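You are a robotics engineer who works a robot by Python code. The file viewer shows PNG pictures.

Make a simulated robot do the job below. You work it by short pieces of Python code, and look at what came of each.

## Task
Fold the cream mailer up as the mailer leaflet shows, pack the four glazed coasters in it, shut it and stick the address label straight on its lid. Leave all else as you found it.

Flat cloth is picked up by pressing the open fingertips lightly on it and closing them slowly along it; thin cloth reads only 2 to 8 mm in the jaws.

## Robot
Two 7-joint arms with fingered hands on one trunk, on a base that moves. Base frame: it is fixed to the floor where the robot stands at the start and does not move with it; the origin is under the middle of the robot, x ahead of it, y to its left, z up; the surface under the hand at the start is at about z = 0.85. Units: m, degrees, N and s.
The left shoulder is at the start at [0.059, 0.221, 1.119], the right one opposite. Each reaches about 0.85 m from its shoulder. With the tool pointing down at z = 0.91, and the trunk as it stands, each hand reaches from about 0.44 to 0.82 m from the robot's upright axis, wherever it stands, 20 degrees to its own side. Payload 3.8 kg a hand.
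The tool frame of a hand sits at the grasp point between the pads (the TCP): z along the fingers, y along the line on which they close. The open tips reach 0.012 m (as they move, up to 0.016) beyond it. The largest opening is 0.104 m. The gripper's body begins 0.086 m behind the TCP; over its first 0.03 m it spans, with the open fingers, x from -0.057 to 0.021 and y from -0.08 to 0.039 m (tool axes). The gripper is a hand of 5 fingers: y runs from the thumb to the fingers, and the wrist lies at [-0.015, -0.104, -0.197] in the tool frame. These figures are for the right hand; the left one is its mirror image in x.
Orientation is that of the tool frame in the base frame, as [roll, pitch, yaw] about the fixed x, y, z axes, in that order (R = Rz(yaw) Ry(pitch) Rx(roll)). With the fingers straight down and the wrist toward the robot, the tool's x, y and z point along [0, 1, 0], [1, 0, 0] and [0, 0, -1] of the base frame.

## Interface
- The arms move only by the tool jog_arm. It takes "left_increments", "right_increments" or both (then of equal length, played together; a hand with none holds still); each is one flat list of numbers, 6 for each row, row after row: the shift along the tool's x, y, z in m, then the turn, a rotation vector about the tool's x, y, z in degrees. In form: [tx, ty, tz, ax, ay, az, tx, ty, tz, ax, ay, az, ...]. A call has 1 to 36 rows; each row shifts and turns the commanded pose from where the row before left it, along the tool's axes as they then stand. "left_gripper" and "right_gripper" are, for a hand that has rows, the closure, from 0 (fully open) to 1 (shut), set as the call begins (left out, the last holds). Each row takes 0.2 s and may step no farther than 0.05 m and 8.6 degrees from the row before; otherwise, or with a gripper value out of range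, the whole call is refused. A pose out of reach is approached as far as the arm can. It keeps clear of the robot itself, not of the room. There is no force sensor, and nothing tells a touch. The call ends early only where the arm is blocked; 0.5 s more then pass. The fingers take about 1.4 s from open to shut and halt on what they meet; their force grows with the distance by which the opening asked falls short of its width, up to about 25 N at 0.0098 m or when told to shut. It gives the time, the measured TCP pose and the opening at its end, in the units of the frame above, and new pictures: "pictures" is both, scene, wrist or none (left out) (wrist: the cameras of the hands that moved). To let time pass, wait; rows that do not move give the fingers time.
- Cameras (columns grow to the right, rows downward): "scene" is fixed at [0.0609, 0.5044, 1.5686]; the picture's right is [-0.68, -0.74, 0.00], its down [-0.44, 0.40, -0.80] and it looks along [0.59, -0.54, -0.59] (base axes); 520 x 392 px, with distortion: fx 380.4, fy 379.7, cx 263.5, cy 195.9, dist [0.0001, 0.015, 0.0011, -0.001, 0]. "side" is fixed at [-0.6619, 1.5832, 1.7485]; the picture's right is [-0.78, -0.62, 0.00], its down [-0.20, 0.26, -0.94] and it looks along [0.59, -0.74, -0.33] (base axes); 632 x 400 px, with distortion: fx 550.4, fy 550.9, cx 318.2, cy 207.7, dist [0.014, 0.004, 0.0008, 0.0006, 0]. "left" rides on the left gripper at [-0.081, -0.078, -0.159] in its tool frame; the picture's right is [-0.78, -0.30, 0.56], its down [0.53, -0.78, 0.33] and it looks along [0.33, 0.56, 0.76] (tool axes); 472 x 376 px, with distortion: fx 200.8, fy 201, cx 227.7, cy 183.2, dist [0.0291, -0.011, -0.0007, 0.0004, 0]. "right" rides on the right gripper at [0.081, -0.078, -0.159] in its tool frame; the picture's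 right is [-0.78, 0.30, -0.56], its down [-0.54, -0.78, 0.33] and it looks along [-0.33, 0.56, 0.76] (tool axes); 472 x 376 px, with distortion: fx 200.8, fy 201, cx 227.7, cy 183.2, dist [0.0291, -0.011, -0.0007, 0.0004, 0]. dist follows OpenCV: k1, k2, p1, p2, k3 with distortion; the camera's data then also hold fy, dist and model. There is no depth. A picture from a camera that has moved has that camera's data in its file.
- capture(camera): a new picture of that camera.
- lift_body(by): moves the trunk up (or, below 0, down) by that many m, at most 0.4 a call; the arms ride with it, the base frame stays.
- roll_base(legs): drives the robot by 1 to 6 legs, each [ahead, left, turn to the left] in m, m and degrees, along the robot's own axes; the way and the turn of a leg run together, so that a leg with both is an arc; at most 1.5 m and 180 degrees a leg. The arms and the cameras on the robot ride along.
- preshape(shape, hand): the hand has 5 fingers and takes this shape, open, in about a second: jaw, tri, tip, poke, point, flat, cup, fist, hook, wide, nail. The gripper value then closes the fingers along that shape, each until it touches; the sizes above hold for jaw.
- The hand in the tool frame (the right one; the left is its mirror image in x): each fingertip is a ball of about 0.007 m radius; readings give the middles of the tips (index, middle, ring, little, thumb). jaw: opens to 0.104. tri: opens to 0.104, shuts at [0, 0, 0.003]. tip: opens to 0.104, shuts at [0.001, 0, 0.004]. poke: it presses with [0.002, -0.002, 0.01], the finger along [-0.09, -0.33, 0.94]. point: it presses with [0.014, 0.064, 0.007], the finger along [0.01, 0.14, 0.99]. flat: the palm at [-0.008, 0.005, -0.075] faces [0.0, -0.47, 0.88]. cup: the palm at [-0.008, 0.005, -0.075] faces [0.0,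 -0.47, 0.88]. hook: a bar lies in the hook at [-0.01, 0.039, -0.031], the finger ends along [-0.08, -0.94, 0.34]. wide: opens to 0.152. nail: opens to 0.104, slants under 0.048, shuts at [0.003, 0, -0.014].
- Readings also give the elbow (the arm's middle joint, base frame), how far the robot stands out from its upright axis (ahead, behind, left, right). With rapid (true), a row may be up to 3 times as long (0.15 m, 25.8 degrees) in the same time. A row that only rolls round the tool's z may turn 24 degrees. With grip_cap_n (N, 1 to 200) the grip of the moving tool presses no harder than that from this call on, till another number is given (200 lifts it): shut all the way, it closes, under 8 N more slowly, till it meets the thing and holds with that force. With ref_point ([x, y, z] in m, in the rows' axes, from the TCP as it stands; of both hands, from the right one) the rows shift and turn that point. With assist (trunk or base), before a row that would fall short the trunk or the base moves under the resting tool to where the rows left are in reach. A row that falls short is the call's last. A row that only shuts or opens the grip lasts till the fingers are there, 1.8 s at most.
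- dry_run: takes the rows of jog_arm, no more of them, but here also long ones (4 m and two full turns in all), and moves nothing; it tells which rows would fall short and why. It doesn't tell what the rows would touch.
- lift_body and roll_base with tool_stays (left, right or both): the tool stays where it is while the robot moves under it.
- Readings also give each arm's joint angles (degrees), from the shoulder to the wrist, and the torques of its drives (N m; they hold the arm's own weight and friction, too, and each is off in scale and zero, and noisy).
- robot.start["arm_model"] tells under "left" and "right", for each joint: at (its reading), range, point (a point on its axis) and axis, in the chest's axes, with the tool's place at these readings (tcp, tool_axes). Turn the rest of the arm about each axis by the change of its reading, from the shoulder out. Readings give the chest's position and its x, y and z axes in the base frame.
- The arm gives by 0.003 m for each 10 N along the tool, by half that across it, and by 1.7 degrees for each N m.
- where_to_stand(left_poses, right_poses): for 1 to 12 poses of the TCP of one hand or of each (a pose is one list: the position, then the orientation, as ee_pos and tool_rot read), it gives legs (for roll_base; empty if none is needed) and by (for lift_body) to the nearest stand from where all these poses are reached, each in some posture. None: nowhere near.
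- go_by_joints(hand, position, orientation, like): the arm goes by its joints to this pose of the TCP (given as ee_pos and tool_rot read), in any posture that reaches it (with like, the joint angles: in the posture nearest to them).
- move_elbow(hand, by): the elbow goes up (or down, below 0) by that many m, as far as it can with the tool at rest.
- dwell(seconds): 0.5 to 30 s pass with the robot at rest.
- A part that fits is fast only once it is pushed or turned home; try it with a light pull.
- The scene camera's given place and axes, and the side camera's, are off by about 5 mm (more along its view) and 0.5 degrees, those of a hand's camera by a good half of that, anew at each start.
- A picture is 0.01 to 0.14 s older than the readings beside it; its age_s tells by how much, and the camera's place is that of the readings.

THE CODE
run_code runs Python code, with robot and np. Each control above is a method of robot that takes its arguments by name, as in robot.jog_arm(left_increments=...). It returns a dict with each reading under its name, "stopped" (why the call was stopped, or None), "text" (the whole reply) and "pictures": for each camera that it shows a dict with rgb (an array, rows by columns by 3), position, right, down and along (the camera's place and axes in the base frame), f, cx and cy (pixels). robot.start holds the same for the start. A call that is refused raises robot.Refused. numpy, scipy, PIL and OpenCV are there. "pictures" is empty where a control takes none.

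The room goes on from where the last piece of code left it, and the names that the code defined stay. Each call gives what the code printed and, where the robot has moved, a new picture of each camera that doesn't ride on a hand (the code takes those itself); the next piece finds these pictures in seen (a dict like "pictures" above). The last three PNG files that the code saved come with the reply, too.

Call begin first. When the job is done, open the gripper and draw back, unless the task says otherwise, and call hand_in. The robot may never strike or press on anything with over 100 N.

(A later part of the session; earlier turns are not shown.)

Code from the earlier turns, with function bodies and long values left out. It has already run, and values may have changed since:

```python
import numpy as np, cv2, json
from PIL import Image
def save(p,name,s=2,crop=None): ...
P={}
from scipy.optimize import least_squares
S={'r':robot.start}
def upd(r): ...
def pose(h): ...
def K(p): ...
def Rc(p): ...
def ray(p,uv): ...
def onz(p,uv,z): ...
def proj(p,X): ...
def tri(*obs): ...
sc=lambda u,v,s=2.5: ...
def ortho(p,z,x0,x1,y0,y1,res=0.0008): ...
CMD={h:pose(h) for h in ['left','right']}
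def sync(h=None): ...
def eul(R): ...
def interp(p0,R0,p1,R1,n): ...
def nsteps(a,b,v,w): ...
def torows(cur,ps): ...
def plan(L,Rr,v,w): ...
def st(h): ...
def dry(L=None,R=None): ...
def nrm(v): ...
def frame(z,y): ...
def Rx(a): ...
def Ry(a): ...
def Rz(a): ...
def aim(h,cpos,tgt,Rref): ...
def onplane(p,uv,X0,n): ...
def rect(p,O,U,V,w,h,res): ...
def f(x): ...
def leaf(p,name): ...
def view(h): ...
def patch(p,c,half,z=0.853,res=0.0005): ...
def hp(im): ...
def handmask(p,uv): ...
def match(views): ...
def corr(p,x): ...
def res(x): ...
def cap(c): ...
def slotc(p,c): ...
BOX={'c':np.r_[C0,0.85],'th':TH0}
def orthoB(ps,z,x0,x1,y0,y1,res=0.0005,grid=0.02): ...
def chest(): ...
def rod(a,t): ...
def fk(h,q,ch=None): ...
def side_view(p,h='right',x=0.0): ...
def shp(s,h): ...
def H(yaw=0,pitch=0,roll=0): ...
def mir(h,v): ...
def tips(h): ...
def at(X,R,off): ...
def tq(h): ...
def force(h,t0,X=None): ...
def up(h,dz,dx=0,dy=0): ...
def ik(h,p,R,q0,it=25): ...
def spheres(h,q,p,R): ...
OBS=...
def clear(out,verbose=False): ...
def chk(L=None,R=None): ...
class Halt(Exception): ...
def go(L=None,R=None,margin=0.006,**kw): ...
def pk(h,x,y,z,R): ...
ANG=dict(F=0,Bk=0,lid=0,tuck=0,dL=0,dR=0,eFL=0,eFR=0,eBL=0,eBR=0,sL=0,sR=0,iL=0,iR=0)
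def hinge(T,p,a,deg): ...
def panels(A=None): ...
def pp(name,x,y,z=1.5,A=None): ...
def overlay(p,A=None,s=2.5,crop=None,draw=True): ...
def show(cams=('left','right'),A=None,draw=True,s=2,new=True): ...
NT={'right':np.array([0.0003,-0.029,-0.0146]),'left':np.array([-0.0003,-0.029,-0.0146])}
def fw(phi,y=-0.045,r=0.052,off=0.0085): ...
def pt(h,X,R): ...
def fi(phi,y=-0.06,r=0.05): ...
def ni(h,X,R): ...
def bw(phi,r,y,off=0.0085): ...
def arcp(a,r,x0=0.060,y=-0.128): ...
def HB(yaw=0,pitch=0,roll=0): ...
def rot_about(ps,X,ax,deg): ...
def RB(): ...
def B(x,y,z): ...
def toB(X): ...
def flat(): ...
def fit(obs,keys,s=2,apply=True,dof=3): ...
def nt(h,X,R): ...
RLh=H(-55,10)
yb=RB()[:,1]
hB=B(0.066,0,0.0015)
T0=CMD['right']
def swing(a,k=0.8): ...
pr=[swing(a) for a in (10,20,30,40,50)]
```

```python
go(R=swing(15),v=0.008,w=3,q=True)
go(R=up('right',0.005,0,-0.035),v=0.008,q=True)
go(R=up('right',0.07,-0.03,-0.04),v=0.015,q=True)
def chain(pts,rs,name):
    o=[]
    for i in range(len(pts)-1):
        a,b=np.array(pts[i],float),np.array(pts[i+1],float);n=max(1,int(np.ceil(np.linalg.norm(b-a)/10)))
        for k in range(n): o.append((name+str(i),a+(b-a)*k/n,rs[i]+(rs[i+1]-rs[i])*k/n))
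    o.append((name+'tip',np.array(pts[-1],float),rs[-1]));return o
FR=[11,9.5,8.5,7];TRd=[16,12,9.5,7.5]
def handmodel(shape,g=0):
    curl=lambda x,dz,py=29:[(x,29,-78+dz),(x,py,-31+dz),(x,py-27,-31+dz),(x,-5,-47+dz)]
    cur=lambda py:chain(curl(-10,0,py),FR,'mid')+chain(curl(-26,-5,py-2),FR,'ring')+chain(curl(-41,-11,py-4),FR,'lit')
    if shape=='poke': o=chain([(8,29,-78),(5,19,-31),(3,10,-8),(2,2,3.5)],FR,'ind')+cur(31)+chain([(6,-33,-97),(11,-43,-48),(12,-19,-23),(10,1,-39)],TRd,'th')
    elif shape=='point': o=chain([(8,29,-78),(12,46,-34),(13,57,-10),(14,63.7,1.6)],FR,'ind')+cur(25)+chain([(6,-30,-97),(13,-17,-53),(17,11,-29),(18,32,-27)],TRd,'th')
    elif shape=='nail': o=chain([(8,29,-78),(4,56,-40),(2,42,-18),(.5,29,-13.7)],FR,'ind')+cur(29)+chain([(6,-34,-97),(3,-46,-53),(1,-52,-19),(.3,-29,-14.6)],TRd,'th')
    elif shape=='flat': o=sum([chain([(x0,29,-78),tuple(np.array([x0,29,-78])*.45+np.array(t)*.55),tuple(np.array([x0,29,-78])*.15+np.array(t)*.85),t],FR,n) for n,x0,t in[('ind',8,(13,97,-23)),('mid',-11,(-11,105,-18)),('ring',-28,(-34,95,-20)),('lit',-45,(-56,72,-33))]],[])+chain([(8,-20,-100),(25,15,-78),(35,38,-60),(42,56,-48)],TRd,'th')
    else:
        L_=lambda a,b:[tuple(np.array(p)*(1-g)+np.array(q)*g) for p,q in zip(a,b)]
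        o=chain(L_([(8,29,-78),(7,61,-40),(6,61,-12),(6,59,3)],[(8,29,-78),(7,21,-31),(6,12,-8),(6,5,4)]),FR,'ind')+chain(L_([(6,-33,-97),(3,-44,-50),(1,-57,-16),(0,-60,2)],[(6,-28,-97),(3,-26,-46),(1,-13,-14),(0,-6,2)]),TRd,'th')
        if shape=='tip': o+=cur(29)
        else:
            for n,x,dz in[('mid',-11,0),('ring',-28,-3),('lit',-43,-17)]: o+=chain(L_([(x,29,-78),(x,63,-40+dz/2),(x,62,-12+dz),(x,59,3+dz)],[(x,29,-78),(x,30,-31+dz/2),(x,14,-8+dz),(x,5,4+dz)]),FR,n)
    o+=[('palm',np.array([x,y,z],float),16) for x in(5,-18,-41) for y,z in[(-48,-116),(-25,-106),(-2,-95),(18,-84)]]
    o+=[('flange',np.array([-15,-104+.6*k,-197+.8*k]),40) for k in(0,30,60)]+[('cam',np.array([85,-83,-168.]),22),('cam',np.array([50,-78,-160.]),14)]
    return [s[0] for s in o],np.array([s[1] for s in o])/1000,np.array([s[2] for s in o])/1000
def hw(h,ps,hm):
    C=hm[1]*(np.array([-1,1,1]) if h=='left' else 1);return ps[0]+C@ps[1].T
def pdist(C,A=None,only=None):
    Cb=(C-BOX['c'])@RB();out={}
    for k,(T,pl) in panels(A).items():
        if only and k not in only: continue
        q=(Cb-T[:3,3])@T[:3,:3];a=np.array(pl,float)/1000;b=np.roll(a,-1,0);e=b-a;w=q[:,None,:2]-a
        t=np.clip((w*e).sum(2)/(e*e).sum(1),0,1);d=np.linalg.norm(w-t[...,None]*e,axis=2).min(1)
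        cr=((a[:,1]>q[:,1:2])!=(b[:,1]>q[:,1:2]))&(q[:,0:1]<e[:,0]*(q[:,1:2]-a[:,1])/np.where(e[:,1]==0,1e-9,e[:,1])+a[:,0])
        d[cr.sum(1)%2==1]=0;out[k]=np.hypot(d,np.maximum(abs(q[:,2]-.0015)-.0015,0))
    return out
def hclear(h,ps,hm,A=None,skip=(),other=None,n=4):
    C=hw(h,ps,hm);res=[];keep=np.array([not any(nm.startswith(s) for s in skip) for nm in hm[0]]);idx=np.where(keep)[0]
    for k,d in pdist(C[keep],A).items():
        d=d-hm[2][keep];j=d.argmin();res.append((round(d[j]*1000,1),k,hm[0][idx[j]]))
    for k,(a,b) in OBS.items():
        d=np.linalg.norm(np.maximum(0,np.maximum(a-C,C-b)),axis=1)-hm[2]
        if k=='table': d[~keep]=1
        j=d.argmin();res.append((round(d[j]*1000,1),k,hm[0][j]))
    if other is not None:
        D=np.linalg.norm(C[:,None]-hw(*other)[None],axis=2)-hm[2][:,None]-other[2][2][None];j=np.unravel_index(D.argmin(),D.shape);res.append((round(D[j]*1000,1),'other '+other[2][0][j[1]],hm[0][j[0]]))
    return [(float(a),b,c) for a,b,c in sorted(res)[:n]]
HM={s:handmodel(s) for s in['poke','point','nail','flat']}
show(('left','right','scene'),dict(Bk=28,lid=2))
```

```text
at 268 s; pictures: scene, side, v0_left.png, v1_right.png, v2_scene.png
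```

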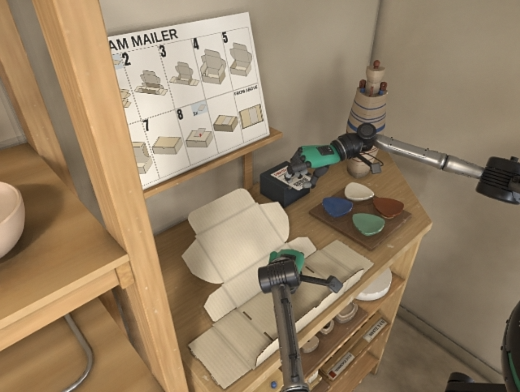

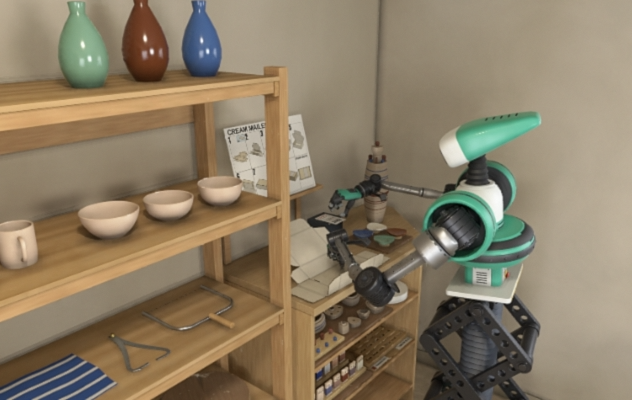

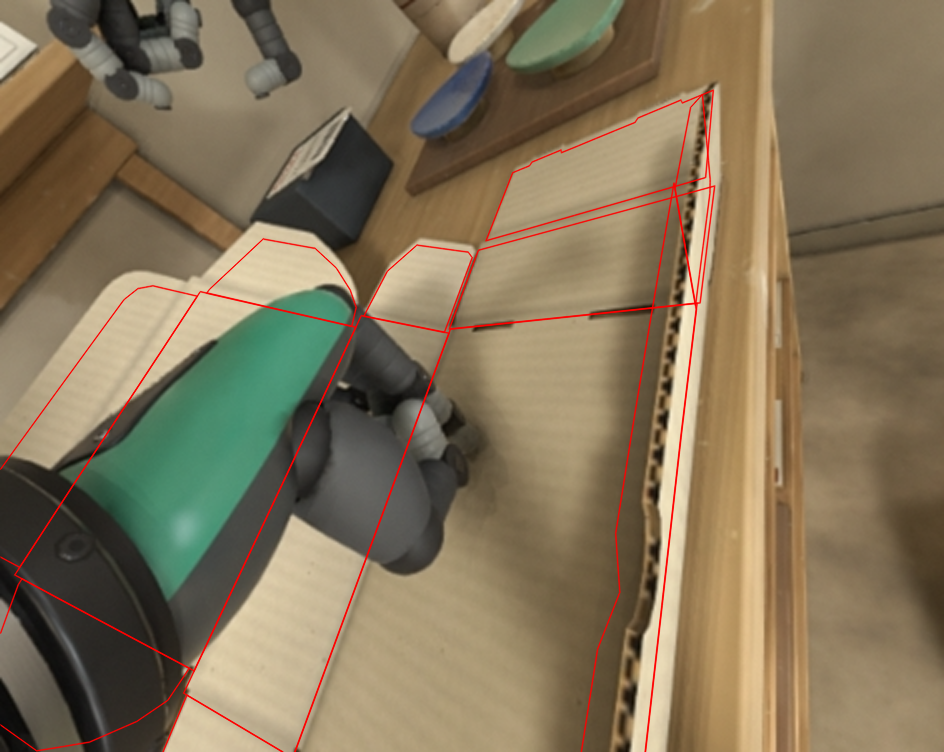

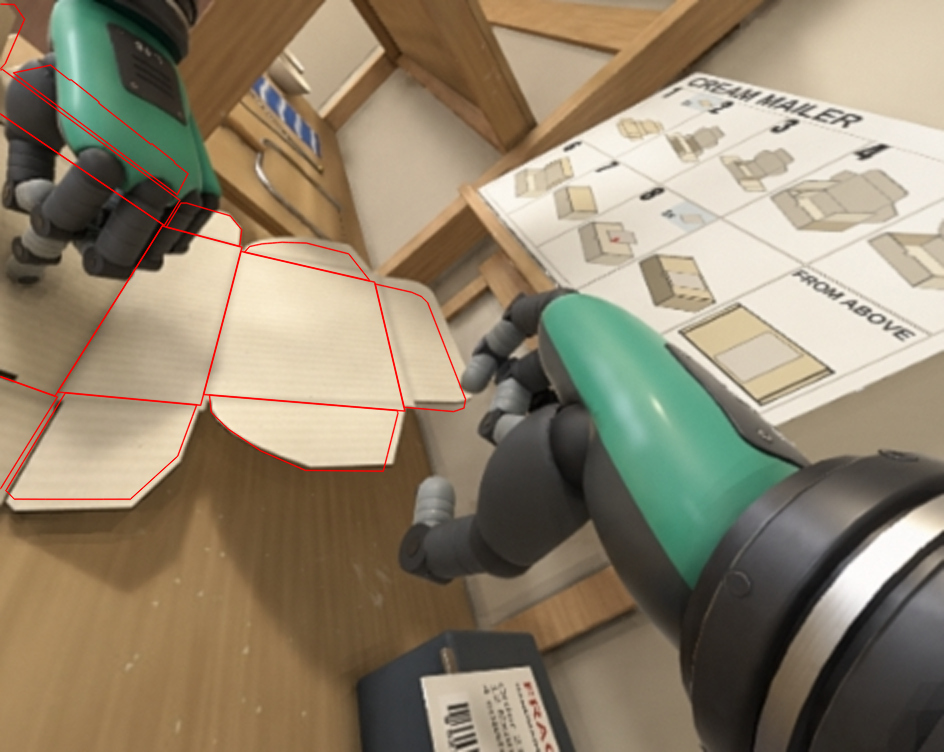

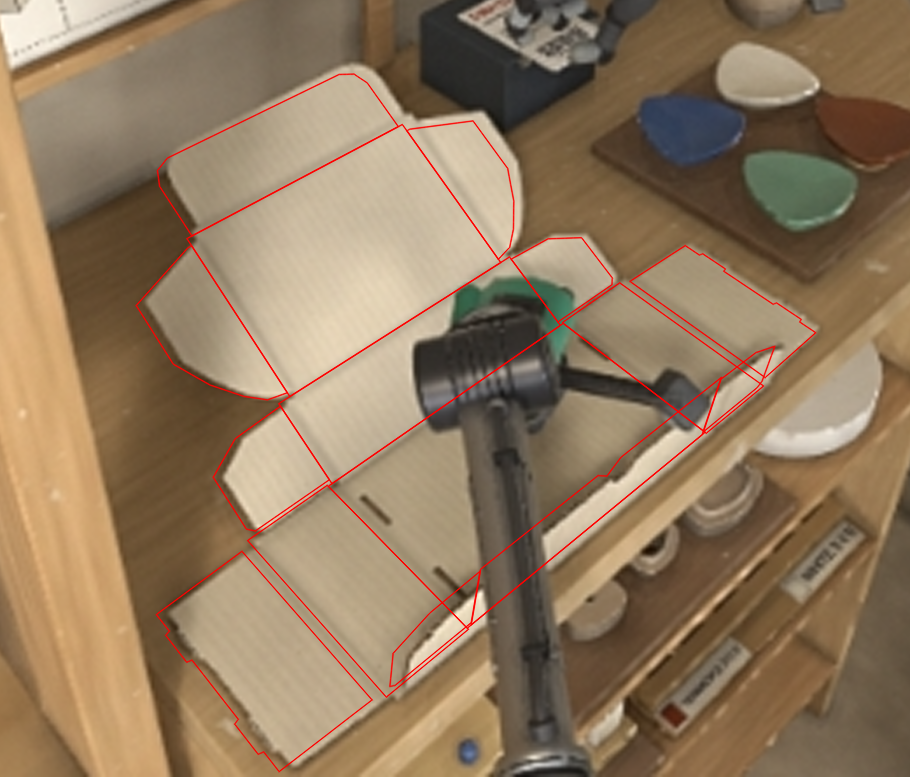

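```python
from scipy.ndimage import map_coordinates
def curhm(h):
    s=S['r'][h+'_shape'];return HM[s] if s in HM else handmodel('tip' if s=='tip' else 'jaw',float(np.clip(1-S['r'][h+'_width']/0.104,0,1)))
def occl():
    C=[];r=[]
    for h in['left','right']:
        hm=curhm(h);C+=list(hw(h,pose(h),hm));r+=list(hm[2]+.004)
        for s in spheres(h,S['r'][h+'_joint angles'],*pose(h)): C.append(s[1]);r.append(s[2]+.006)
    return np.array(C),np.array(r)
def samples():
    o=[]
    for k,(T,pl) in panels().items():
        if k=='floor':
            for x in(-35,35):
                for y in(-102,102): o+=[(k,np.array([x+dx,y]),np.array([1.,0]),'ridge') for dx in(-8,0,8)]
            continue
        for a,b in zip(pl,pl[1:]+pl[:1]):
            a=np.array(a,float);b=np.array(b,float);L=np.linalg.norm(b-a)
            if L<12:continue
            if a[0]==b[0] and abs(a[0]) in(66,256):continue
            if a[0]==b[0]==128:continue
            if a[1]==b[1] and abs(a[1]) in(96,105,108,170,177):continue
            n=max(1,int(L/9));o+=[(k,a+(b-a)*(i+.5)/n,(b-a)/L,'edge') for i in range(n)]
    return o
SAMP=samples()
def world(ss,A,dz=0):
    Ts=panels(A);return np.array([(Ts[s[0]][0]@np.array([s[1][0]/1e3,s[1][1]/1e3,0.0025,1]))[:3] for s in ss])@RB().T+BOX['c']
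def pj(p,X):
    c=(X-p['position'])@Rc(p).T;zz=np.maximum(c[:,2],1e-3);x=c[:,0]/zz;y=c[:,1]/zz;r2=np.minimum(x*x+y*y,4);k1,k2,p1,p2,k3=p['dist'];rad=1+k1*r2+k2*r2*r2
    return np.c_[p['f']*(x*rad+2*p1*x*y+p2*(r2+2*x*x))+p['cx'],p['fy']*(y*rad+p1*(r2+2*y*y)+2*p2*x*y)+p['cy']]
def visible(p,ss,X,A,oc):
    o=p['position'];d=X-o;L=np.linalg.norm(d,axis=1);u=d/L[:,None];uv=pj(p,X);Hh,Ww=p['rgb'].shape[:2]
    ok=(d@p['along']>0.03)&(uv[:,0]>8)&(uv[:,0]<Ww-8)&(uv[:,1]>8)&(uv[:,1]<Hh-8)
    C,r=oc;m=np.linalg.norm(C-o,axis=1)>r+0.025;C=C[m];r=r[m];t=u@(C-o).T;dd=np.sqrt(np.maximum(((C-o)**2).sum(1)[None]-t*t,0));ok&=~((dd<r)&(t>0)&(t<L[:,None])).any(1)
    ob=toB(o);Xb=(X-BOX['c'])@RB();names=np.array([s[0] for s in ss])
    for k,(T,pl) in panels(A).items():
        a=(ob-T[:3,3])@T[:3,:3];b=(Xb-T[:3,3])@T[:3,:3];t=(0.0015-a[2])/(b[:,2]-a[2]+1e-12);q=(a+(b-a)*t[:,None])[:,:2]*1000
        cand=np.where(ok&(t>0)&(t<1-0.004/L)&(names!=k))[0];cn=np.array(pl,'f4')
        for i in cand:
            if cv2.pointPolygonTest(cn,(float(q[i,0]),float(q[i,1])),True)>-2: ok[i]=False
    return ok
def afit(keys,cams=('left','right','scene'),dof=3,Rs=(9,6,4,3),new=False,q=False):
    if new:
        for c in cams: cap(c)
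    ps=[P[c] if isinstance(c,str) else c for c in cams];oc=occl();mask=np.array({0:[0]*6,3:[1,1,1,0,0,0],6:[1]*6}[dof])
    ims=[cv2.GaussianBlur(np.log(p['rgb'].astype('f4')+10),(0,0),.7) for p in ps]
    for Rr in Rs:
        X=world(SAMP,None);X2=world([(s[0],s[1]+s[2]) for s in SAMP],None);ob=[]
        for p,im in zip(ps,ims):
            ok=visible(p,SAMP,X,None,p.get('oc',oc));idx=np.where(ok)[0]
            if not len(idx):continue
            uv=pj(p,X[idx]);tn=pj(p,X2[idx])-uv;tn/=np.linalg.norm(tn,axis=1)[:,None];nn=np.c_[-tn[:,1],tn[:,0]]
            RR_=Rr*(0.6 if p['h']=='scene' else 1);ts=np.arange(-RR_-1,RR_+1.01,.25);pr_=0
            for al in(-1.5,0,1.5):
                g=uv[:,None]+nn[:,None]*ts[None,:,None]+tn[:,None]*al
                pr_=pr_+np.stack([map_coordinates(im[...,c],[g[...,1],g[...,0]],order=1,mode='nearest') for c in range(3)],-1)/3
            gr=np.linalg.norm(pr_[:,8:]-pr_[:,:-8],axis=2);rd=(pr_[:,8:]+pr_[:,:-8]-2*pr_[:,4:-4]).mean(2)*2;isr=np.array([SAMP[i][3]=='ridge' for i in idx])
            gr[isr]=rd[isr];tt=ts[4:-4];gw=gr*np.exp(-.5*(tt/(RR_*.9))**2);j=gw.argmax(1);good=(gr[np.arange(len(j)),j]>0.10)&(j>0)&(j<len(tt)-1)
            ob.append((p,idx[good],(uv+nn*tt[j][:,None])[good],nn[good]))
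        c0=BOX['c'].copy();th0=BOX['th'];ti0=BOX['tilt'].copy();A0=dict(ANG)
        def f(x):
            y=x[:6]*mask;BOX['c']=c0+y[[0,1,3]]/1000;BOX['th']=float(th0+y[2]);BOX['tilt']=ti0+y[4:6]
            X=world(SAMP,{k:A0[k]+x[6+i] for i,k in enumerate(keys)})
            return np.concatenate([((pj(p,X[i])-u)*n).sum(1) for p,i,u,n in ob]+[x*.05])
        so=least_squares(f,np.zeros(6+len(keys)),loss='cauchy',f_scale=1.,max_nfev=25);r=f(so.x)
        for i,k in enumerate(keys): ANG[k]=round(float(A0[k]+so.x[6+i]),1)
    if not q: print('c',BOX['c'],'th %.1f'%BOX['th'],BOX['tilt'] if dof==6 else '',{k:ANG[k] for k in keys},'n',[len(o[1]) for o in ob],'med %.2f'%np.median(abs(r)))
ANG.update(F=78,Bk=29,lid=2);BOX['c'][1]=0.066;BOX['th']=-1
afit(['F','Bk','lid','tuck','dL','dR','eBL','eBR','eFL','eFR','sL','sR'])
show(('left','right','scene'),new=False)
```

```text
c [0.4316 0.0641 0.85  ] th -1.1  {'F': 77.7, 'Bk': 29.1, 'lid': 5.3, 'tuck': -1.1, 'dL': 1.5, 'dR': 3.7, 'eBL': -0.0, 'eBR': -0.9, 'eFL': -2.2, 'eFR': -1.9, 'sL': -0.8, 'sR': -1.0} n [108, 85, 185] med 0.30
at 268 s; pictures: v0_left.png, v1_right.png, v2_scene.png
```

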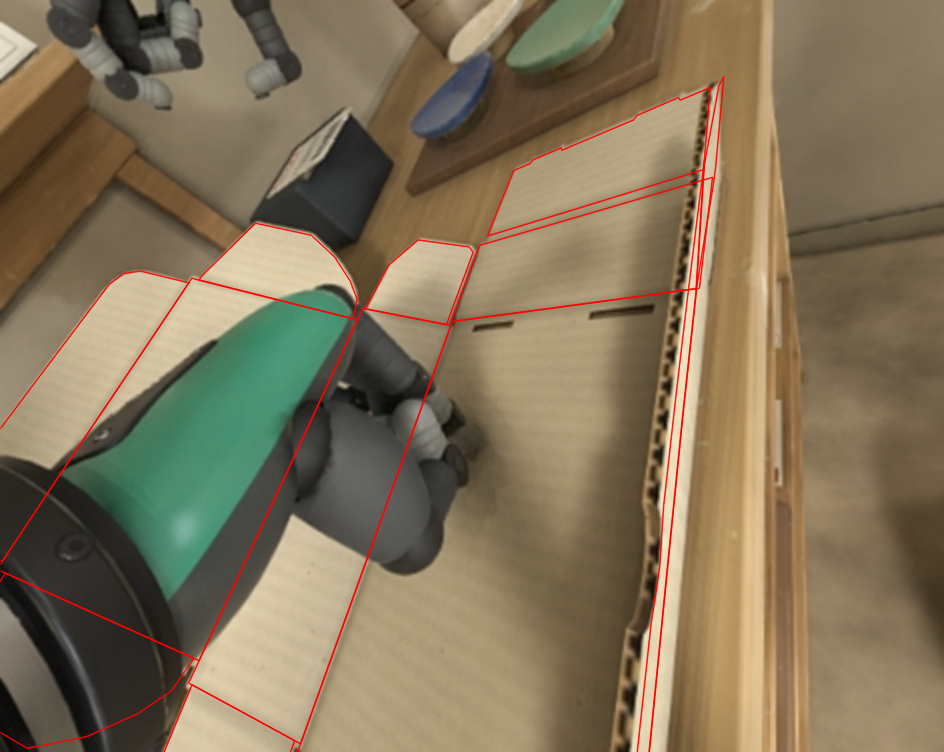

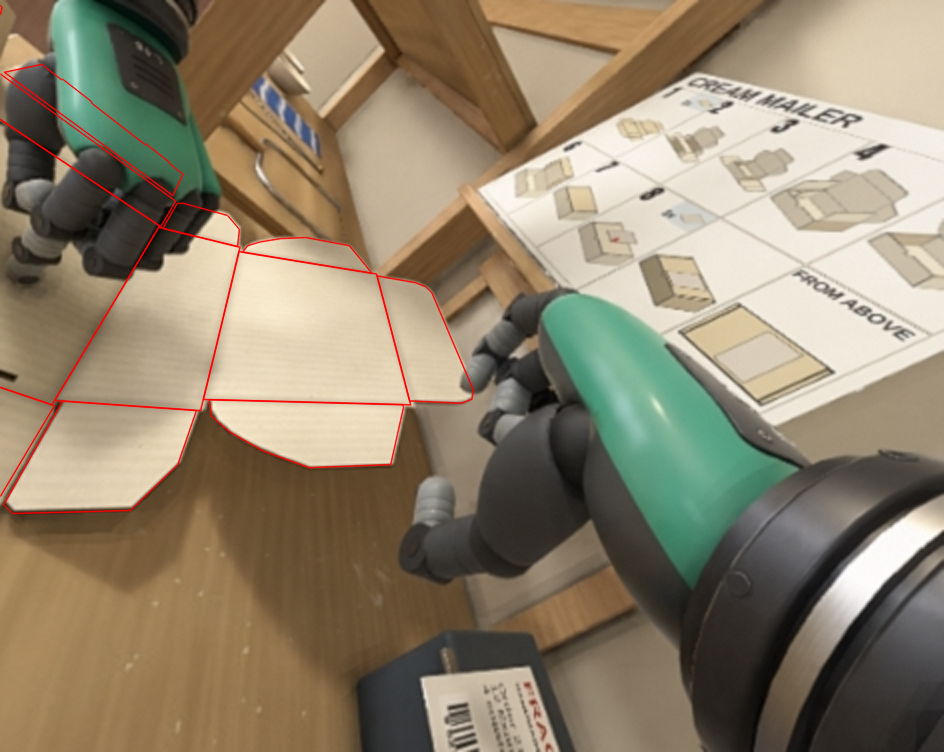

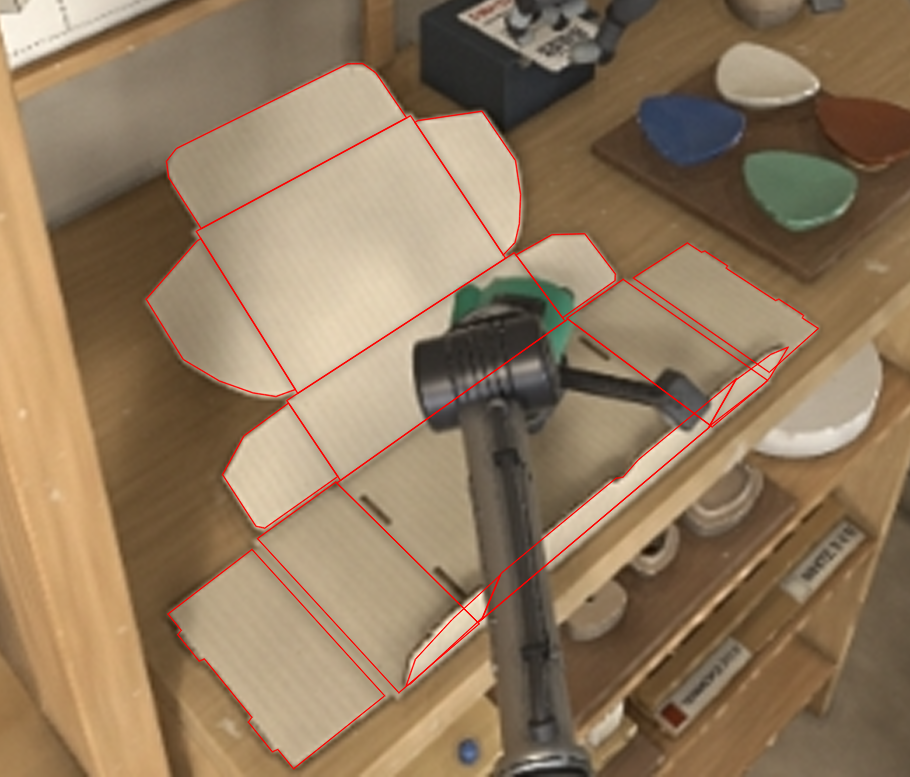

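```python
ANG.update(tuck=0,eFL=0,eFR=0,sL=0,sR=0,eBL=0,eBR=0)
TIP={'poke':np.array([.002,.002,.0035]),'point':np.array([.014,.0637,.0016]),'flat':np.array([-.011,.105,-.018]),'nail':np.array([.0003,-.029,-.0146])}
SK={'poke':('indtip','ind2'),'point':('indtip','ind2'),'flat':('midtip','mid2','indtip'),'nail':('thtip','th2')}
def search(h,shape,X,A,yaws,pitches,rolls,top=3,other=None,tip=None,skip=None,hm=None):
    res=[];hm=hm or HM[shape];tip=mir(h,TIP[shape] if tip is None else tip)
    for y in yaws:
        for p in pitches:
            for r in rolls:
                ps=at(X,HB(y,p,r),tip);c=hclear(h,ps,hm,A,skip or SK[shape],other,2);res.append((c[0][0],y,p,r,c,ps))
    res.sort(key=lambda t:-t[0]);k=0
    for c0,y,p,r,c,ps in res[:60]:
        q,e=ik(h,*ps,S['r'][h+'_joint angles'],40)
        if e<0.002:
            print('  ',shape,(y,p,r),c,np.round(q));k+=1
            if k>=top:break
for phi in (35,60,90,115):
    print(phi)
    for s_,r,y in(('point',0.08,-0.085),('flat',0.09,-0.08),('nail',0.085,-0.115)):
        search('right',s_,bw(phi,r,y,0.009),dict(Bk=phi,lid=0,dR=0),range(45,136,15),range(0,76,15),range(-60,76,20),2)
```

```text
35
   point (45, 0, -40) [(2.6, 'lid', 'ind1'), (7.6, 'dR', 'ind1')] [ 56.  47. -69. 109.  13. -71.  20.]
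   point (45, 0, -20) [(2.5, 'lid', 'ind1'), (4.8, 'dR', 'ind1')] [ 56.  51. -62. 105.  38. -61.  16.]
   flat (45, 0, -60) [(-6.7, 'Bk', 'ind2'), (-4.4, 'lid', 'ind2')] [ 50.  46. -77. 111. -13. -79.  23.]
   flat (45, 15, 40) [(-6.8, 'dR', 'mid1'), (-4.3, 'lid', 'mid1')] [ 39.  58. -52.  89. 122. -36. -24.]
   nail (75, 45, -40) [(5.9, 'dR', 'th1'), (6.3, 'eBR', 'th1')] [  30.   36.  -27.   76.  125.  -44. -127.]
   nail (75, 45, -20) [(5.7, 'dR', 'th1'), (8.8, 'eBR', 'th1')] [  37.   36.  -32.   70.  128.  -48. -108.]
60
   point (60, 0, -60) [(2.9, 'lid', 'ind1'), (6.7, 'dR', 'ind1')] [ 57.  55. -78. 119.  -5. -65.  15.]
   point (45, 15, -60) [(2.8, 'lid', 'ind1'), (6.3, 'dR', 'ind1')] [ 34.  50. -58. 119. -19. -62.  14.]
   flat (90, 30, 40) [(-0.9, 'dR', 'mid0'), (2.5, 'lid', 'mid1')] [ 60.  31. -50.  29. 129. -94. -66.]
   flat (75, 15, 60) [(-3.6, 'dR', 'mid0'), (1.6, 'lid', 'mid1')] [ 60.  34. -53.  35. 131. -95. -41.]
   nail (60, 60, -40) [(5.0, 'eBR', 'th1'), (6.6, 'dR', 'th1')] [  18.   32.  -16.   87.  131.  -39. -134.]
   nail (75, 45, -60) [(4.3, 'dR', 'th1'), (7.4, 'iR', 'cam')] [  21.   38.  -22.   90.  122.  -38. -142.]
90
   point (90, 0, 20) [(5.6, 'dR', 'th2'), (6.6, 'lid', 'ind1')] [ 72.  34. -61.  51. 107. -90. -59.]
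   point (120, 0, 0) [(5.0, 'lid', 'ind1'), (5.3, 'dR', 'ind1')] [ 77.  27. -61.  43. 101. -95. -94.]
   flat (90, 30, 0) [(-2.3, 'dR', 'mid0'), (2.1, 'lid', 'mid1')] [ 40.  50. -40.  73. 127. -66. -88.]
   flat (90, 15, 0) [(-2.7, 'dR', 'mid0'), (0.9, 'lid', 'mid1')] [ 49.  55. -48.  81. 114. -65. -72.]
   nail (105, 60, 20) [(6.5, 'dR', 'th1'), (7.5, 'eBR', 'th1')] [ 55.  26. -39.  36. 142. -93. -83.]
   nail (105, 60, 40) [(4.3, 'dR', 'th1'), (8.7, 'eBR', 'th1')] [ 58.  23. -42.  27. 143. -93. -66.]
115
   point (90, 0, 40) [(17.0, 'dR', 'ind1'), (17.0, 'lid', 'ind1')] [  74.   24.  -63.   29.  113. -104.  -58.]
   point (105, 0, 20) [(15.7, 'lid', 'ind1'), (15.8, 'dR', 'ind1')] [ 74.  29. -63.  46. 106. -98. -70.]
   flat (90, 15, 60) [(1.9, 'lid', 'ringtip'), (3.1, 'dR', 'ind2')] [  58.   39.  -55.   49.  132. -102.  -41.]
   flat (75, 0, 60) [(1.7, 'lid', 'ringtip'), (2.2, 'dR', 'ringtip')] [ 58.  44. -57.  58. 130. -98. -32.]
   nail (120, 45, 20) [(8.4, 'lid', 'indtip'), (8.9, 'dR', 'th1')] [  62.   25.  -49.   36.  132. -104.  -82.]
   nail (105, 30, 40) [(6.4, 'dR', 'th1'), (13.5, 'lid', 'indtip')] [ 64.  26. -54.  40. 128. -97. -59.]
at 268 s; pictures: none, as the robot has not moved
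```

```python
for phi,x in((90,-0.005),(100,-0.015),(112,-0.025)):
    print(phi,x);search('left','poke',B(x,-0.035,0.0105),dict(Bk=phi,lid=5),range(-90,20,10),range(0,45,7),range(-30,31,10),3,skip=('indtip','ind2'))
def hookpose(phi,r=0.086,y=-0.114,k=0.62):
    return nt('right',bw(phi,r,y,0.009),Rz(BOX['th'])@Ry(-(phi-30)*k)@H(75,45,-30))
for phi in(20,30,45,60,75,90,100):
    ps=hookpose(phi);print(phi,hclear('right',ps,HM['nail'],dict(Bk=phi,lid=8),SK['nail']),ik('right',*ps,S['r']['right_joint angles'],40))
```

```text
90 -0.005
   poke (-90, 7, 10) [(18.4, 'floor', 'ind1'), (21.4, 'table', 'ind1')] [ 54.  18. -59.  80.  82. -65. -64.]
   poke (-80, 7, 10) [(18.4, 'floor', 'ind1'), (21.4, 'table', 'ind1')] [ 52.  21. -59.  86.  74. -60. -51.]
   poke (-70, 7, 10) [(18.4, 'floor', 'ind1'), (21.2, 'lid', 'lit1')] [ 50.  22. -59.  92.  64. -56. -36.]
100 -0.015
   poke (-90, 7, 20) [(16.9, 'floor', 'th2'), (19.9, 'table', 'th2')] [ 50.  24. -60.  91.  76. -57. -64.]
   poke (-90, 0, 20) [(16.1, 'floor', 'ind1'), (19.1, 'table', 'ind1')] [ 53.  23. -63.  93.  68. -59. -55.]
   poke (-80, 0, 20) [(14.6, 'F', 'th0'), (16.1, 'floor', 'ind1')] [ 52.  23. -64.  97.  58. -58. -40.]
112 -0.025
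   poke (-90, 21, 20) [(7.4, 'dL', 'flange'), (9.7, 'lid', 'flange')] [ 43.  25. -53.  88.  93. -56. -83.]
   poke (-90, 28, 20) [(7.3, 'floor', 'th2'), (7.8, 'dL', 'flange')] [ 41.  23. -49.  83. 101. -59. -93.]
   poke (-90, 14, 20) [(5.8, 'tuck', 'flange'), (6.2, 'lid', 'flange')] [ 46.  26. -57.  91.  84. -55. -73.]
20 [(6.5, 'eBR', 'th1'), (7.0, 'dR', 'th1'), (7.0, 'table', 'th1'), (9.8, 'lid', 'mid2')] (array([  37.6204,   33.8601,  -31.9082,   65.3076,  126.5305,  -48.7496, -113.9875]), np.float64(2.217453944487272e-05))
30 [(6.5, 'dR', 'th1'), (7.4, 'eBR', 'th1'), (8.8, 'lid', 'mid2'), (20.7, 'table', 'th1')] (array([  34.2356,   35.2361,  -29.6085,   71.0924,  126.7152,  -46.5081, -118.4703]), np.float64(4.454315865371726e-05))
45 [(4.3, 'dR', 'lit2'), (7.0, 'lid', 'mid2'), (8.7, 'eBR', 'th1'), (20.5, 'coasters', 'cam')] (array([  28.5963,   36.6267,  -25.7653,   79.1814,  127.1665,  -43.7481, -126.1771]), np.float64(3.3643194191664487e-06))
60 [(-0.7, 'dR', 'lit2'), (5.1, 'lid', 'mid2'), (10.1, 'eBR', 'th1'), (18.5, 'iR', 'cam')] (array([  22.2812,   36.9003,  -21.3972,   86.4068,  127.6336,  -42.0247, -135.1035]), np.float64(4.3158455910396176e-05))
75 [(-5.9, 'dR', 'lit2'), (3.0, 'lid', 'mid2'), (6.8, 'iR', 'cam'), (9.8, 'table', 'cam')] (array([  15.6132,   35.76  ,  -16.784 ,   92.4147,  128.0239,  -41.7648, -145.2932]), np.float64(1.2169915829166135e-05))
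90 [(-9.1, 'iR', 'cam'), (-8.5, 'dR', 'lit2'), (-6.1, 'table', 'cam'), (0.6, 'lid', 'ring1')] (array([   9.0771,   33.1072,  -12.3177,   96.8843,  128.1787,  -43.3041, -156.564 ]), np.float64(2.2866442952455757e-06))
100 [(-21.9, 'iR', 'cam'), (-18.9, 'table', 'cam'), (-8.8, 'dR', 'lit1'), (-3.3, 'lid', 'lit1')] (array([   5.0845,   30.603 ,   -9.6286,   98.8361,  128.1326,  -45.4048, -164.5571]), np.float64(8.514015963464925e-05))
at 268 s; pictures: none, as the robot has not moved
```

```python
def sidez(h,ps,hm,A,panel,names):
    T=panels(A)[panel][0];q=((hw(h,ps,hm)-BOX['c'])@RB()-T[:3,3])@T[:3,:3];return q[[i for i,n in enumerate(hm[0]) if n.startswith(names)],2]
for phi in(25,45,60,75,90,100,110):
    A=dict(Bk=phi,lid=8);res=[]
    for y in range(60,131,10):
        for p in range(10,66,10):
            for r in range(-80,1,10):
                ps=nt('right',bw(phi,0.086,-0.114,0.009),HB(y,p,r))
                if sidez('right',ps,HM['nail'],A,'lid',('ind','mid','ring','lit')).min()<0.004: continue
                c=hclear('right',ps,HM['nail'],A,SK['nail'],None,2);res.append((c[0][0],y,p,r,c,ps))
    res.sort(key=lambda t:-t[0]);print(phi)
    for c0,y,p,r,c,ps in res[:3]:
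        q,e=ik('right',*ps,S['r']['right_joint angles'],40);print('  ',(y,p,r),c,np.round(q),round(e,3))
```

```text
25
   (80, 40, -40) [(6.0, 'dR', 'th1'), (6.8, 'eBR', 'th1')] [  34.   35.  -31.   72.  123.  -46. -126.] 0.0
   (80, 40, -30) [(5.5, 'dR', 'th1'), (8.8, 'eBR', 'th1')] [  38.   36.  -33.   68.  124.  -49. -116.] 0.0
   (70, 50, -20) [(4.7, 'eBR', 'th1'), (5.3, 'dR', 'lit2')] [  34.   33.  -27.   66.  131.  -48. -115.] 0.0
45
   (70, 50, -40) [(5.1, 'dR', 'ring2'), (7.2, 'eBR', 'th1')] [  26.   36.  -24.   81.  127.  -42. -128.] 0.0
   (80, 40, -50) [(4.3, 'dR', 'th1'), (7.7, 'lid', 'mid2')] [  29.   39.  -28.   83.  121.  -41. -131.] 0.0
   (80, 40, -40) [(3.9, 'dR', 'th1'), (5.4, 'lid', 'mid2')] [  32.   40.  -31.   80.  122.  -43. -120.] 0.0
60
   (130, 30, -50) [(4.9, 'dR', 'lit2'), (9.6, 'coasters', 'cam')] [  56.   30.  -39.   46.  122.  -95. -148.] 0.0
   (120, 30, -50) [(3.9, 'dR', 'lit2'), (8.4, 'lid', 'lit2')] [  48.   35.  -36.   61.  123.  -81. -141.] 0.0
   (80, 40, -60) [(3.2, 'dR', 'th1'), (6.1, 'lid', 'mid2')] [  23.   40.  -25.   91.  120.  -37. -139.] 0.0
75
   (80, 40, -70) [(2.1, 'dR', 'th1'), (4.4, 'lid', 'mid2')] [  16.   40.  -21.   97.  119.  -35. -149.] 0.0
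   (90, 30, -70) [(1.2, 'dR', 'th1'), (4.4, 'lid', 'mid2')] [  18.   43.  -24.   98.  117.  -33. -145.] 0.0
   (130, 20, -60) [(1.0, 'dR', 'lit2'), (6.7, 'coasters', 'cam')] [  41.   40.  -33.   74.  122.  -76. -148.] 0.0
90
   (100, 20, -80) [(-0.3, 'dR', 'th1'), (0.9, 'iR', 'cam')] [  11.   42.  -20.  104.  116.  -32. -157.] 0.0
   (110, 10, -80) [(-0.8, 'dR', 'th1'), (1.8, 'lid', 'ring2')] [  12.   43.  -21.  104.  115.  -31. -156.] 0.0
   (90, 30, -80) [(-2.5, 'iR', 'cam'), (-0.2, 'dR', 'lit2')] [  10.   40.  -18.  103.  117.  -33. -159.] 0.0
100
   (110, 20, -80) [(-10.5, 'coasters', 'cam'), (-7.9, 'dR', 'lit2')] [  11.   42.  -18.  101.  122.  -44. -163.] 0.0
   (70, 60, -80) [(-12.5, 'table', 'cam'), (-12.3, 'iR', 'cam')] [   9.   36.  -13.   98.  126.  -48. -168.] 0.0
   (120, 10, -80) [(-12.5, 'coasters', 'cam'), (-7.1, 'dR', 'lit2')] [  12.   43.  -19.  101.  121.  -44. -162.] 0.0
110
at 268 s; pictures: none, as the robot has not moved
```

```python
RLh=HB(-80,12,15)
go(L=up('left',0.025),q=True)
go(L=pk('left',-0.012,-0.035,0.035,RLh),q=True)
go(L=pk('left',-0.012,-0.035,0.003,RLh),v=0.008)
KEY=[(20,(80,40,-32)),(25,(80,40,-35)),(45,(80,40,-48)),(60,(80,40,-60)),(75,(82,38,-70)),(86,(90,30,-76))]
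def hookpose(phi,r=0.085,y=-0.114):
    o=[np.interp(phi,[k[0] for k in KEY],[k[1][i] for k in KEY]) for i in range(3)]
    return nt('right',bw(phi,r,y,0.009),HB(*o))
pr=[hookpose(27,0.083,-0.16),hookpose(27,0.08,-0.14),hookpose(27)]
pr=[(pr[0][0]+[0.0,-0.02,0.06],pr[0][1])]+pr
for ps in pr: print(hclear('right',ps,HM['nail'],None,(),('left',CMD['left'],HM['poke'])))
```

```text
left p [0.4186 0.0302 0.864 ] err mm [-1.1 -1.   7.4] rot err [-0.3 -0.5  0. ] w 0.0002 q [47.0, 24.4, -57.2, 91.7, 75.3, -53.2, -56.3] elb [0.1021, 0.3594, 1.0091]
[(35.6, 'dR', 'thtip'), (42.8, 'coasters', 'cam'), (65.2, 'disp', 'th2'), (68.0, 'lid', 'indtip')]
[(-17.2, 'coasters', 'cam'), (7.5, 'dR', 'mid2'), (12.0, 'table', 'th2'), (16.0, 'lid', 'indtip')]
[(-9.9, 'coasters', 'cam'), (6.0, 'dR', 'mid2'), (10.0, 'lid', 'indtip'), (10.7, 'table', 'th2')]
[(6.3, 'dR', 'thtip'), (7.0, 'eBR', 'th1'), (7.6, 'lid', 'mid2'), (13.0, 'table', 'th2')]
at 271 s; pictures: scene, side
```

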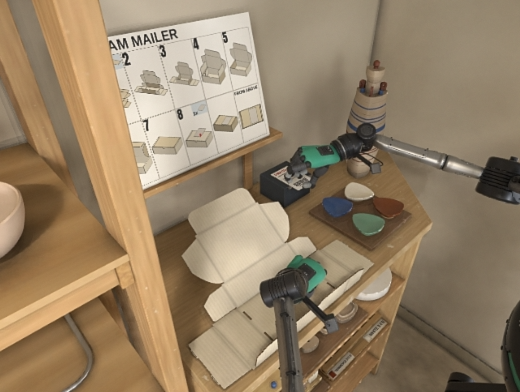

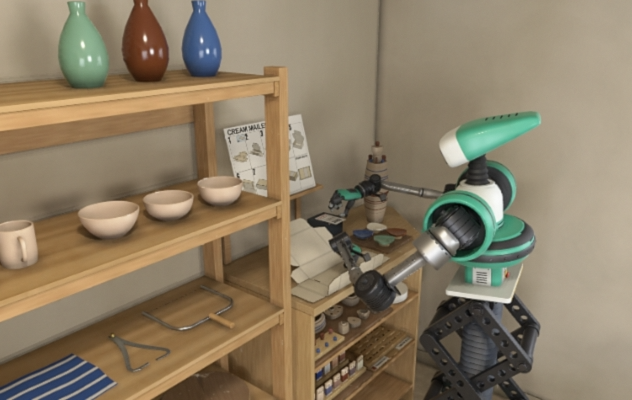

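```python
Re=HB(80,42,-18)
pr=[nt('right',bw(29,0.077,-0.139,-0.05),Re),nt('right',bw(29,0.077,-0.139,-0.01),Re),nt('right',bw(29,0.077,-0.139,0.0125),Re),nt('right',bw(29,0.081,-0.126,0.0125),Re),nt('right',bw(29,0.085,-0.114,0.012),HB(80,41,-28)),hookpose(32),hookpose(45),hookpose(60),hookpose(75),hookpose(82)]
for i,ps in enumerate(pr): print(hclear('right',ps,HM['nail'],dict(Bk=[29]*5+[32,45,60,75,82])|{} if False else dict(Bk=([29]*5+[32,45,60,75,82])[i],lid=6),(),('left',CMD['left'],HM['poke'])))
chk(R=pr);dry(R=pr);
```

```text
[(33.6, 'eBR', 'th2'), (36.0, 'dR', 'th2'), (53.6, 'Bk', 'thtip'), (56.0, 'lid', 'thtip')]
[(6.5, 'dR', 'thtip'), (9.4, 'eBR', 'th2'), (26.3, 'table', 'th2'), (30.6, 'Bk', 'thtip')]
[(-2.3, 'dR', 'lit2'), (6.7, 'table', 'th2'), (9.6, 'lid', 'indtip'), (11.6, 'coasters', 'cam')]
[(-1.8, 'dR', 'lit2'), (8.6, 'table', 'th2'), (9.2, 'lid', 'indtip'), (11.2, 'eBR', 'th1')]
[(5.2, 'dR', 'mid2'), (6.3, 'lid', 'mid2'), (9.0, 'eBR', 'th1'), (12.0, 'table', 'th2')]
[(3.5, 'dR', 'thtip'), (7.8, 'eBR', 'th1'), (10.1, 'lid', 'mid2'), (16.2, 'coasters', 'cam')]
[(3.5, 'dR', 'thtip'), (8.7, 'lid', 'mid2'), (9.6, 'eBR', 'th1'), (16.3, 'coasters', 'cam')]
[(3.5, 'dR', 'th1'), (7.5, 'lid', 'mid2'), (11.5, 'eBR', 'th1'), (13.7, 'iR', 'cam')]
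[(2.2, 'dR', 'th1'), (5.9, 'lid', 'mid2'), (6.7, 'iR', 'cam'), (9.6, 'other lit0', 'ind1')]
[(-0.6, 'other lit0', 'ind1'), (1.3, 'dR', 'th1'), (4.8, 'lid', 'ring2'), (5.8, 'iR', 'cam')]
{'right table': (0.009, 21, 'cam'), 'right coasters': (0.006, 9, 'wrist'), 'arms': (0.038, 21, 'palm-palm')} {'right': array([  14.,   42.,  -21.,  100.,  117.,  -33., -151.])}
every row is in reach
right fingertips at the last pose, as now bent (base frame): [[0.489, -0.001, 0.942], [0.479, -0.047, 0.955], [0.478, -0.053, 0.972], [0.476, -0.058, 0.984], [0.516, -0.054, 0.934]]
at 271 s; pictures: scene, side
```

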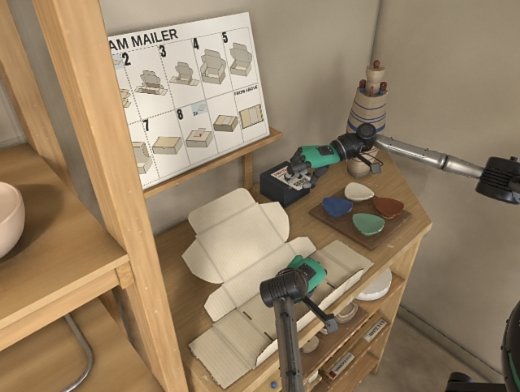

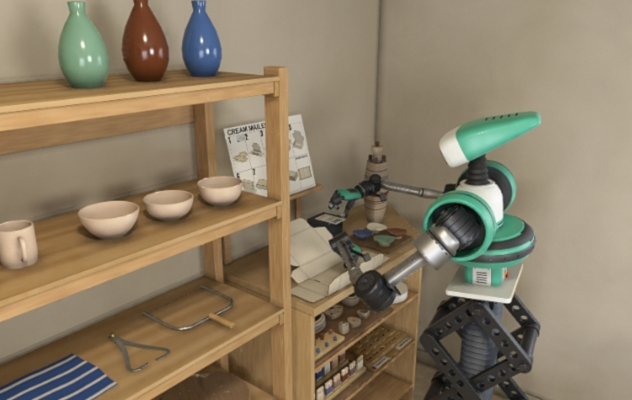

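```python
go(L=up('left',0.02),q=True)
go(L=pk('left',-0.012,-0.012,0.025,RLh),q=True)
go(L=pk('left',-0.012,-0.012,0.003,RLh),v=0.008,q=True)
Re=HB(80,37,-22)
pr=[nt('right',bw(29,0.077,-0.139,-0.05),Re),nt('right',bw(29,0.077,-0.138,-0.01),Re),nt('right',bw(29,0.077,-0.137,0.0115),Re),nt('right',bw(29,0.081,-0.126,0.0115),Re),nt('right',bw(29,0.085,-0.114,0.0115),HB(80,38,-28))]
go(R=pr[0],q=True);go(R=pr[1:],v=0.007)
show(('left','right'))
```

```text
right p [ 0.5796 -0.0209  0.8874] err mm [ 0.9  0.1 -1. ] rot err [ 0.1 -0.4 -0.4] w 0.0444 q [38.4, 37.0, -34.7, 70.6, 122.1, -46.5, -111.4] elb [0.2067, -0.3323, 1.0166]
at 278 s; pictures: scene, side, v0_left.png, v1_right.png
```

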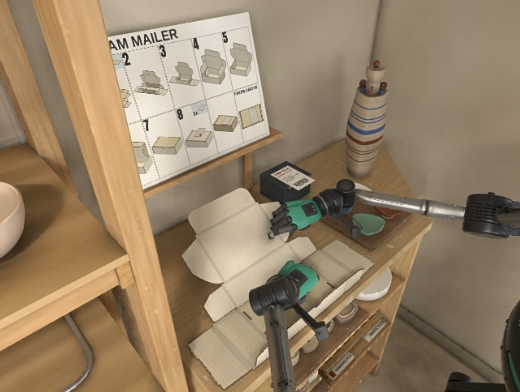

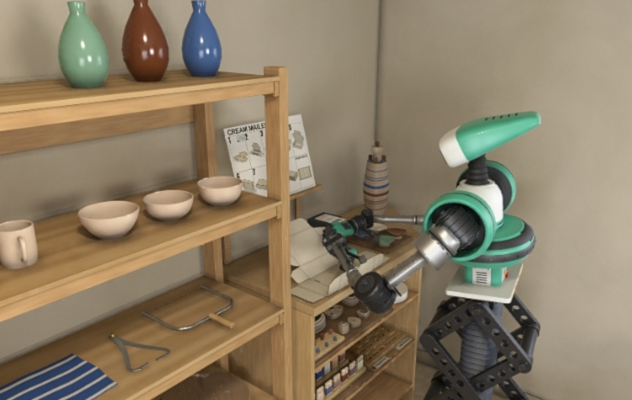

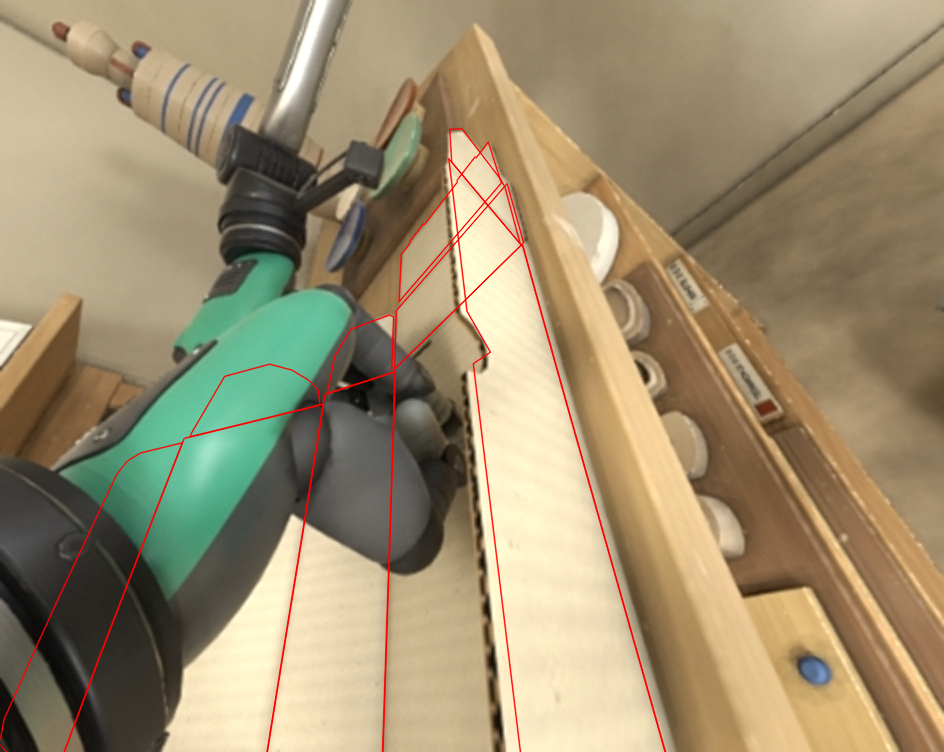

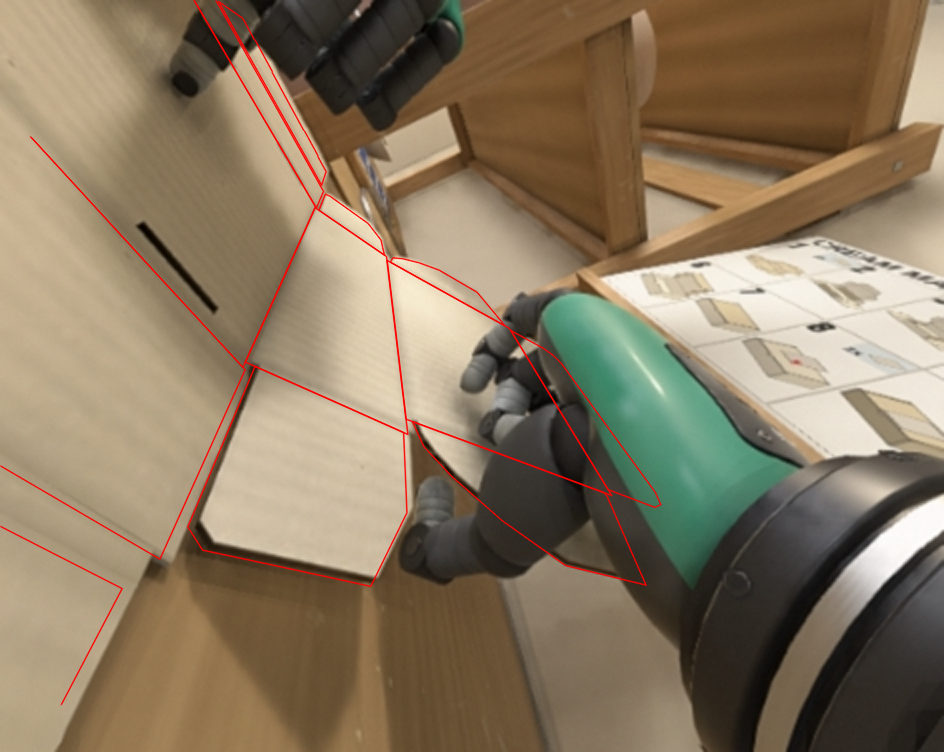

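```python
go(R=[hookpose(34),hookpose(45),hookpose(55)],v=0.006,w=3,q=True)
ANG.update(Bk=52,lid=6);afit(['Bk','lid','dR'],new=True)
Image.fromarray(overlay(P['right'],None,2)).save('a.png')
if ANG['Bk']>44:
    go(R=[hookpose(65),hookpose(75),hookpose(84)],v=0.006,w=3)
    ANG.update(Bk=79,lid=10);afit(['Bk','lid','dR'],new=True)
show(('right','scene'),new=False)
```

```text
c [0.4324 0.0644 0.85  ] th -1.3  {'Bk': 49.3, 'lid': 7.1, 'dR': 5.2} n [68, 77, 172] med 0.49
right p [ 0.5146 -0.0208  0.9343] err mm [ 2.  -1.7 -1.8] rot err [ 0.1 -0.4 -0.2] w 0.0443 q [13.0, 41.5, -20.5, 101.1, 117.3, -32.5, -152.6] elb [0.1165, -0.3797, 0.9838]
c [0.4328 0.0637 0.85  ] th -1.9  {'Bk': 78.2, 'lid': 8.1, 'dR': 7.7} n [70, 87, 146] med 0.65
at 283 s; pictures: scene, side, a.png, v0_right.png, v1_scene.png
```

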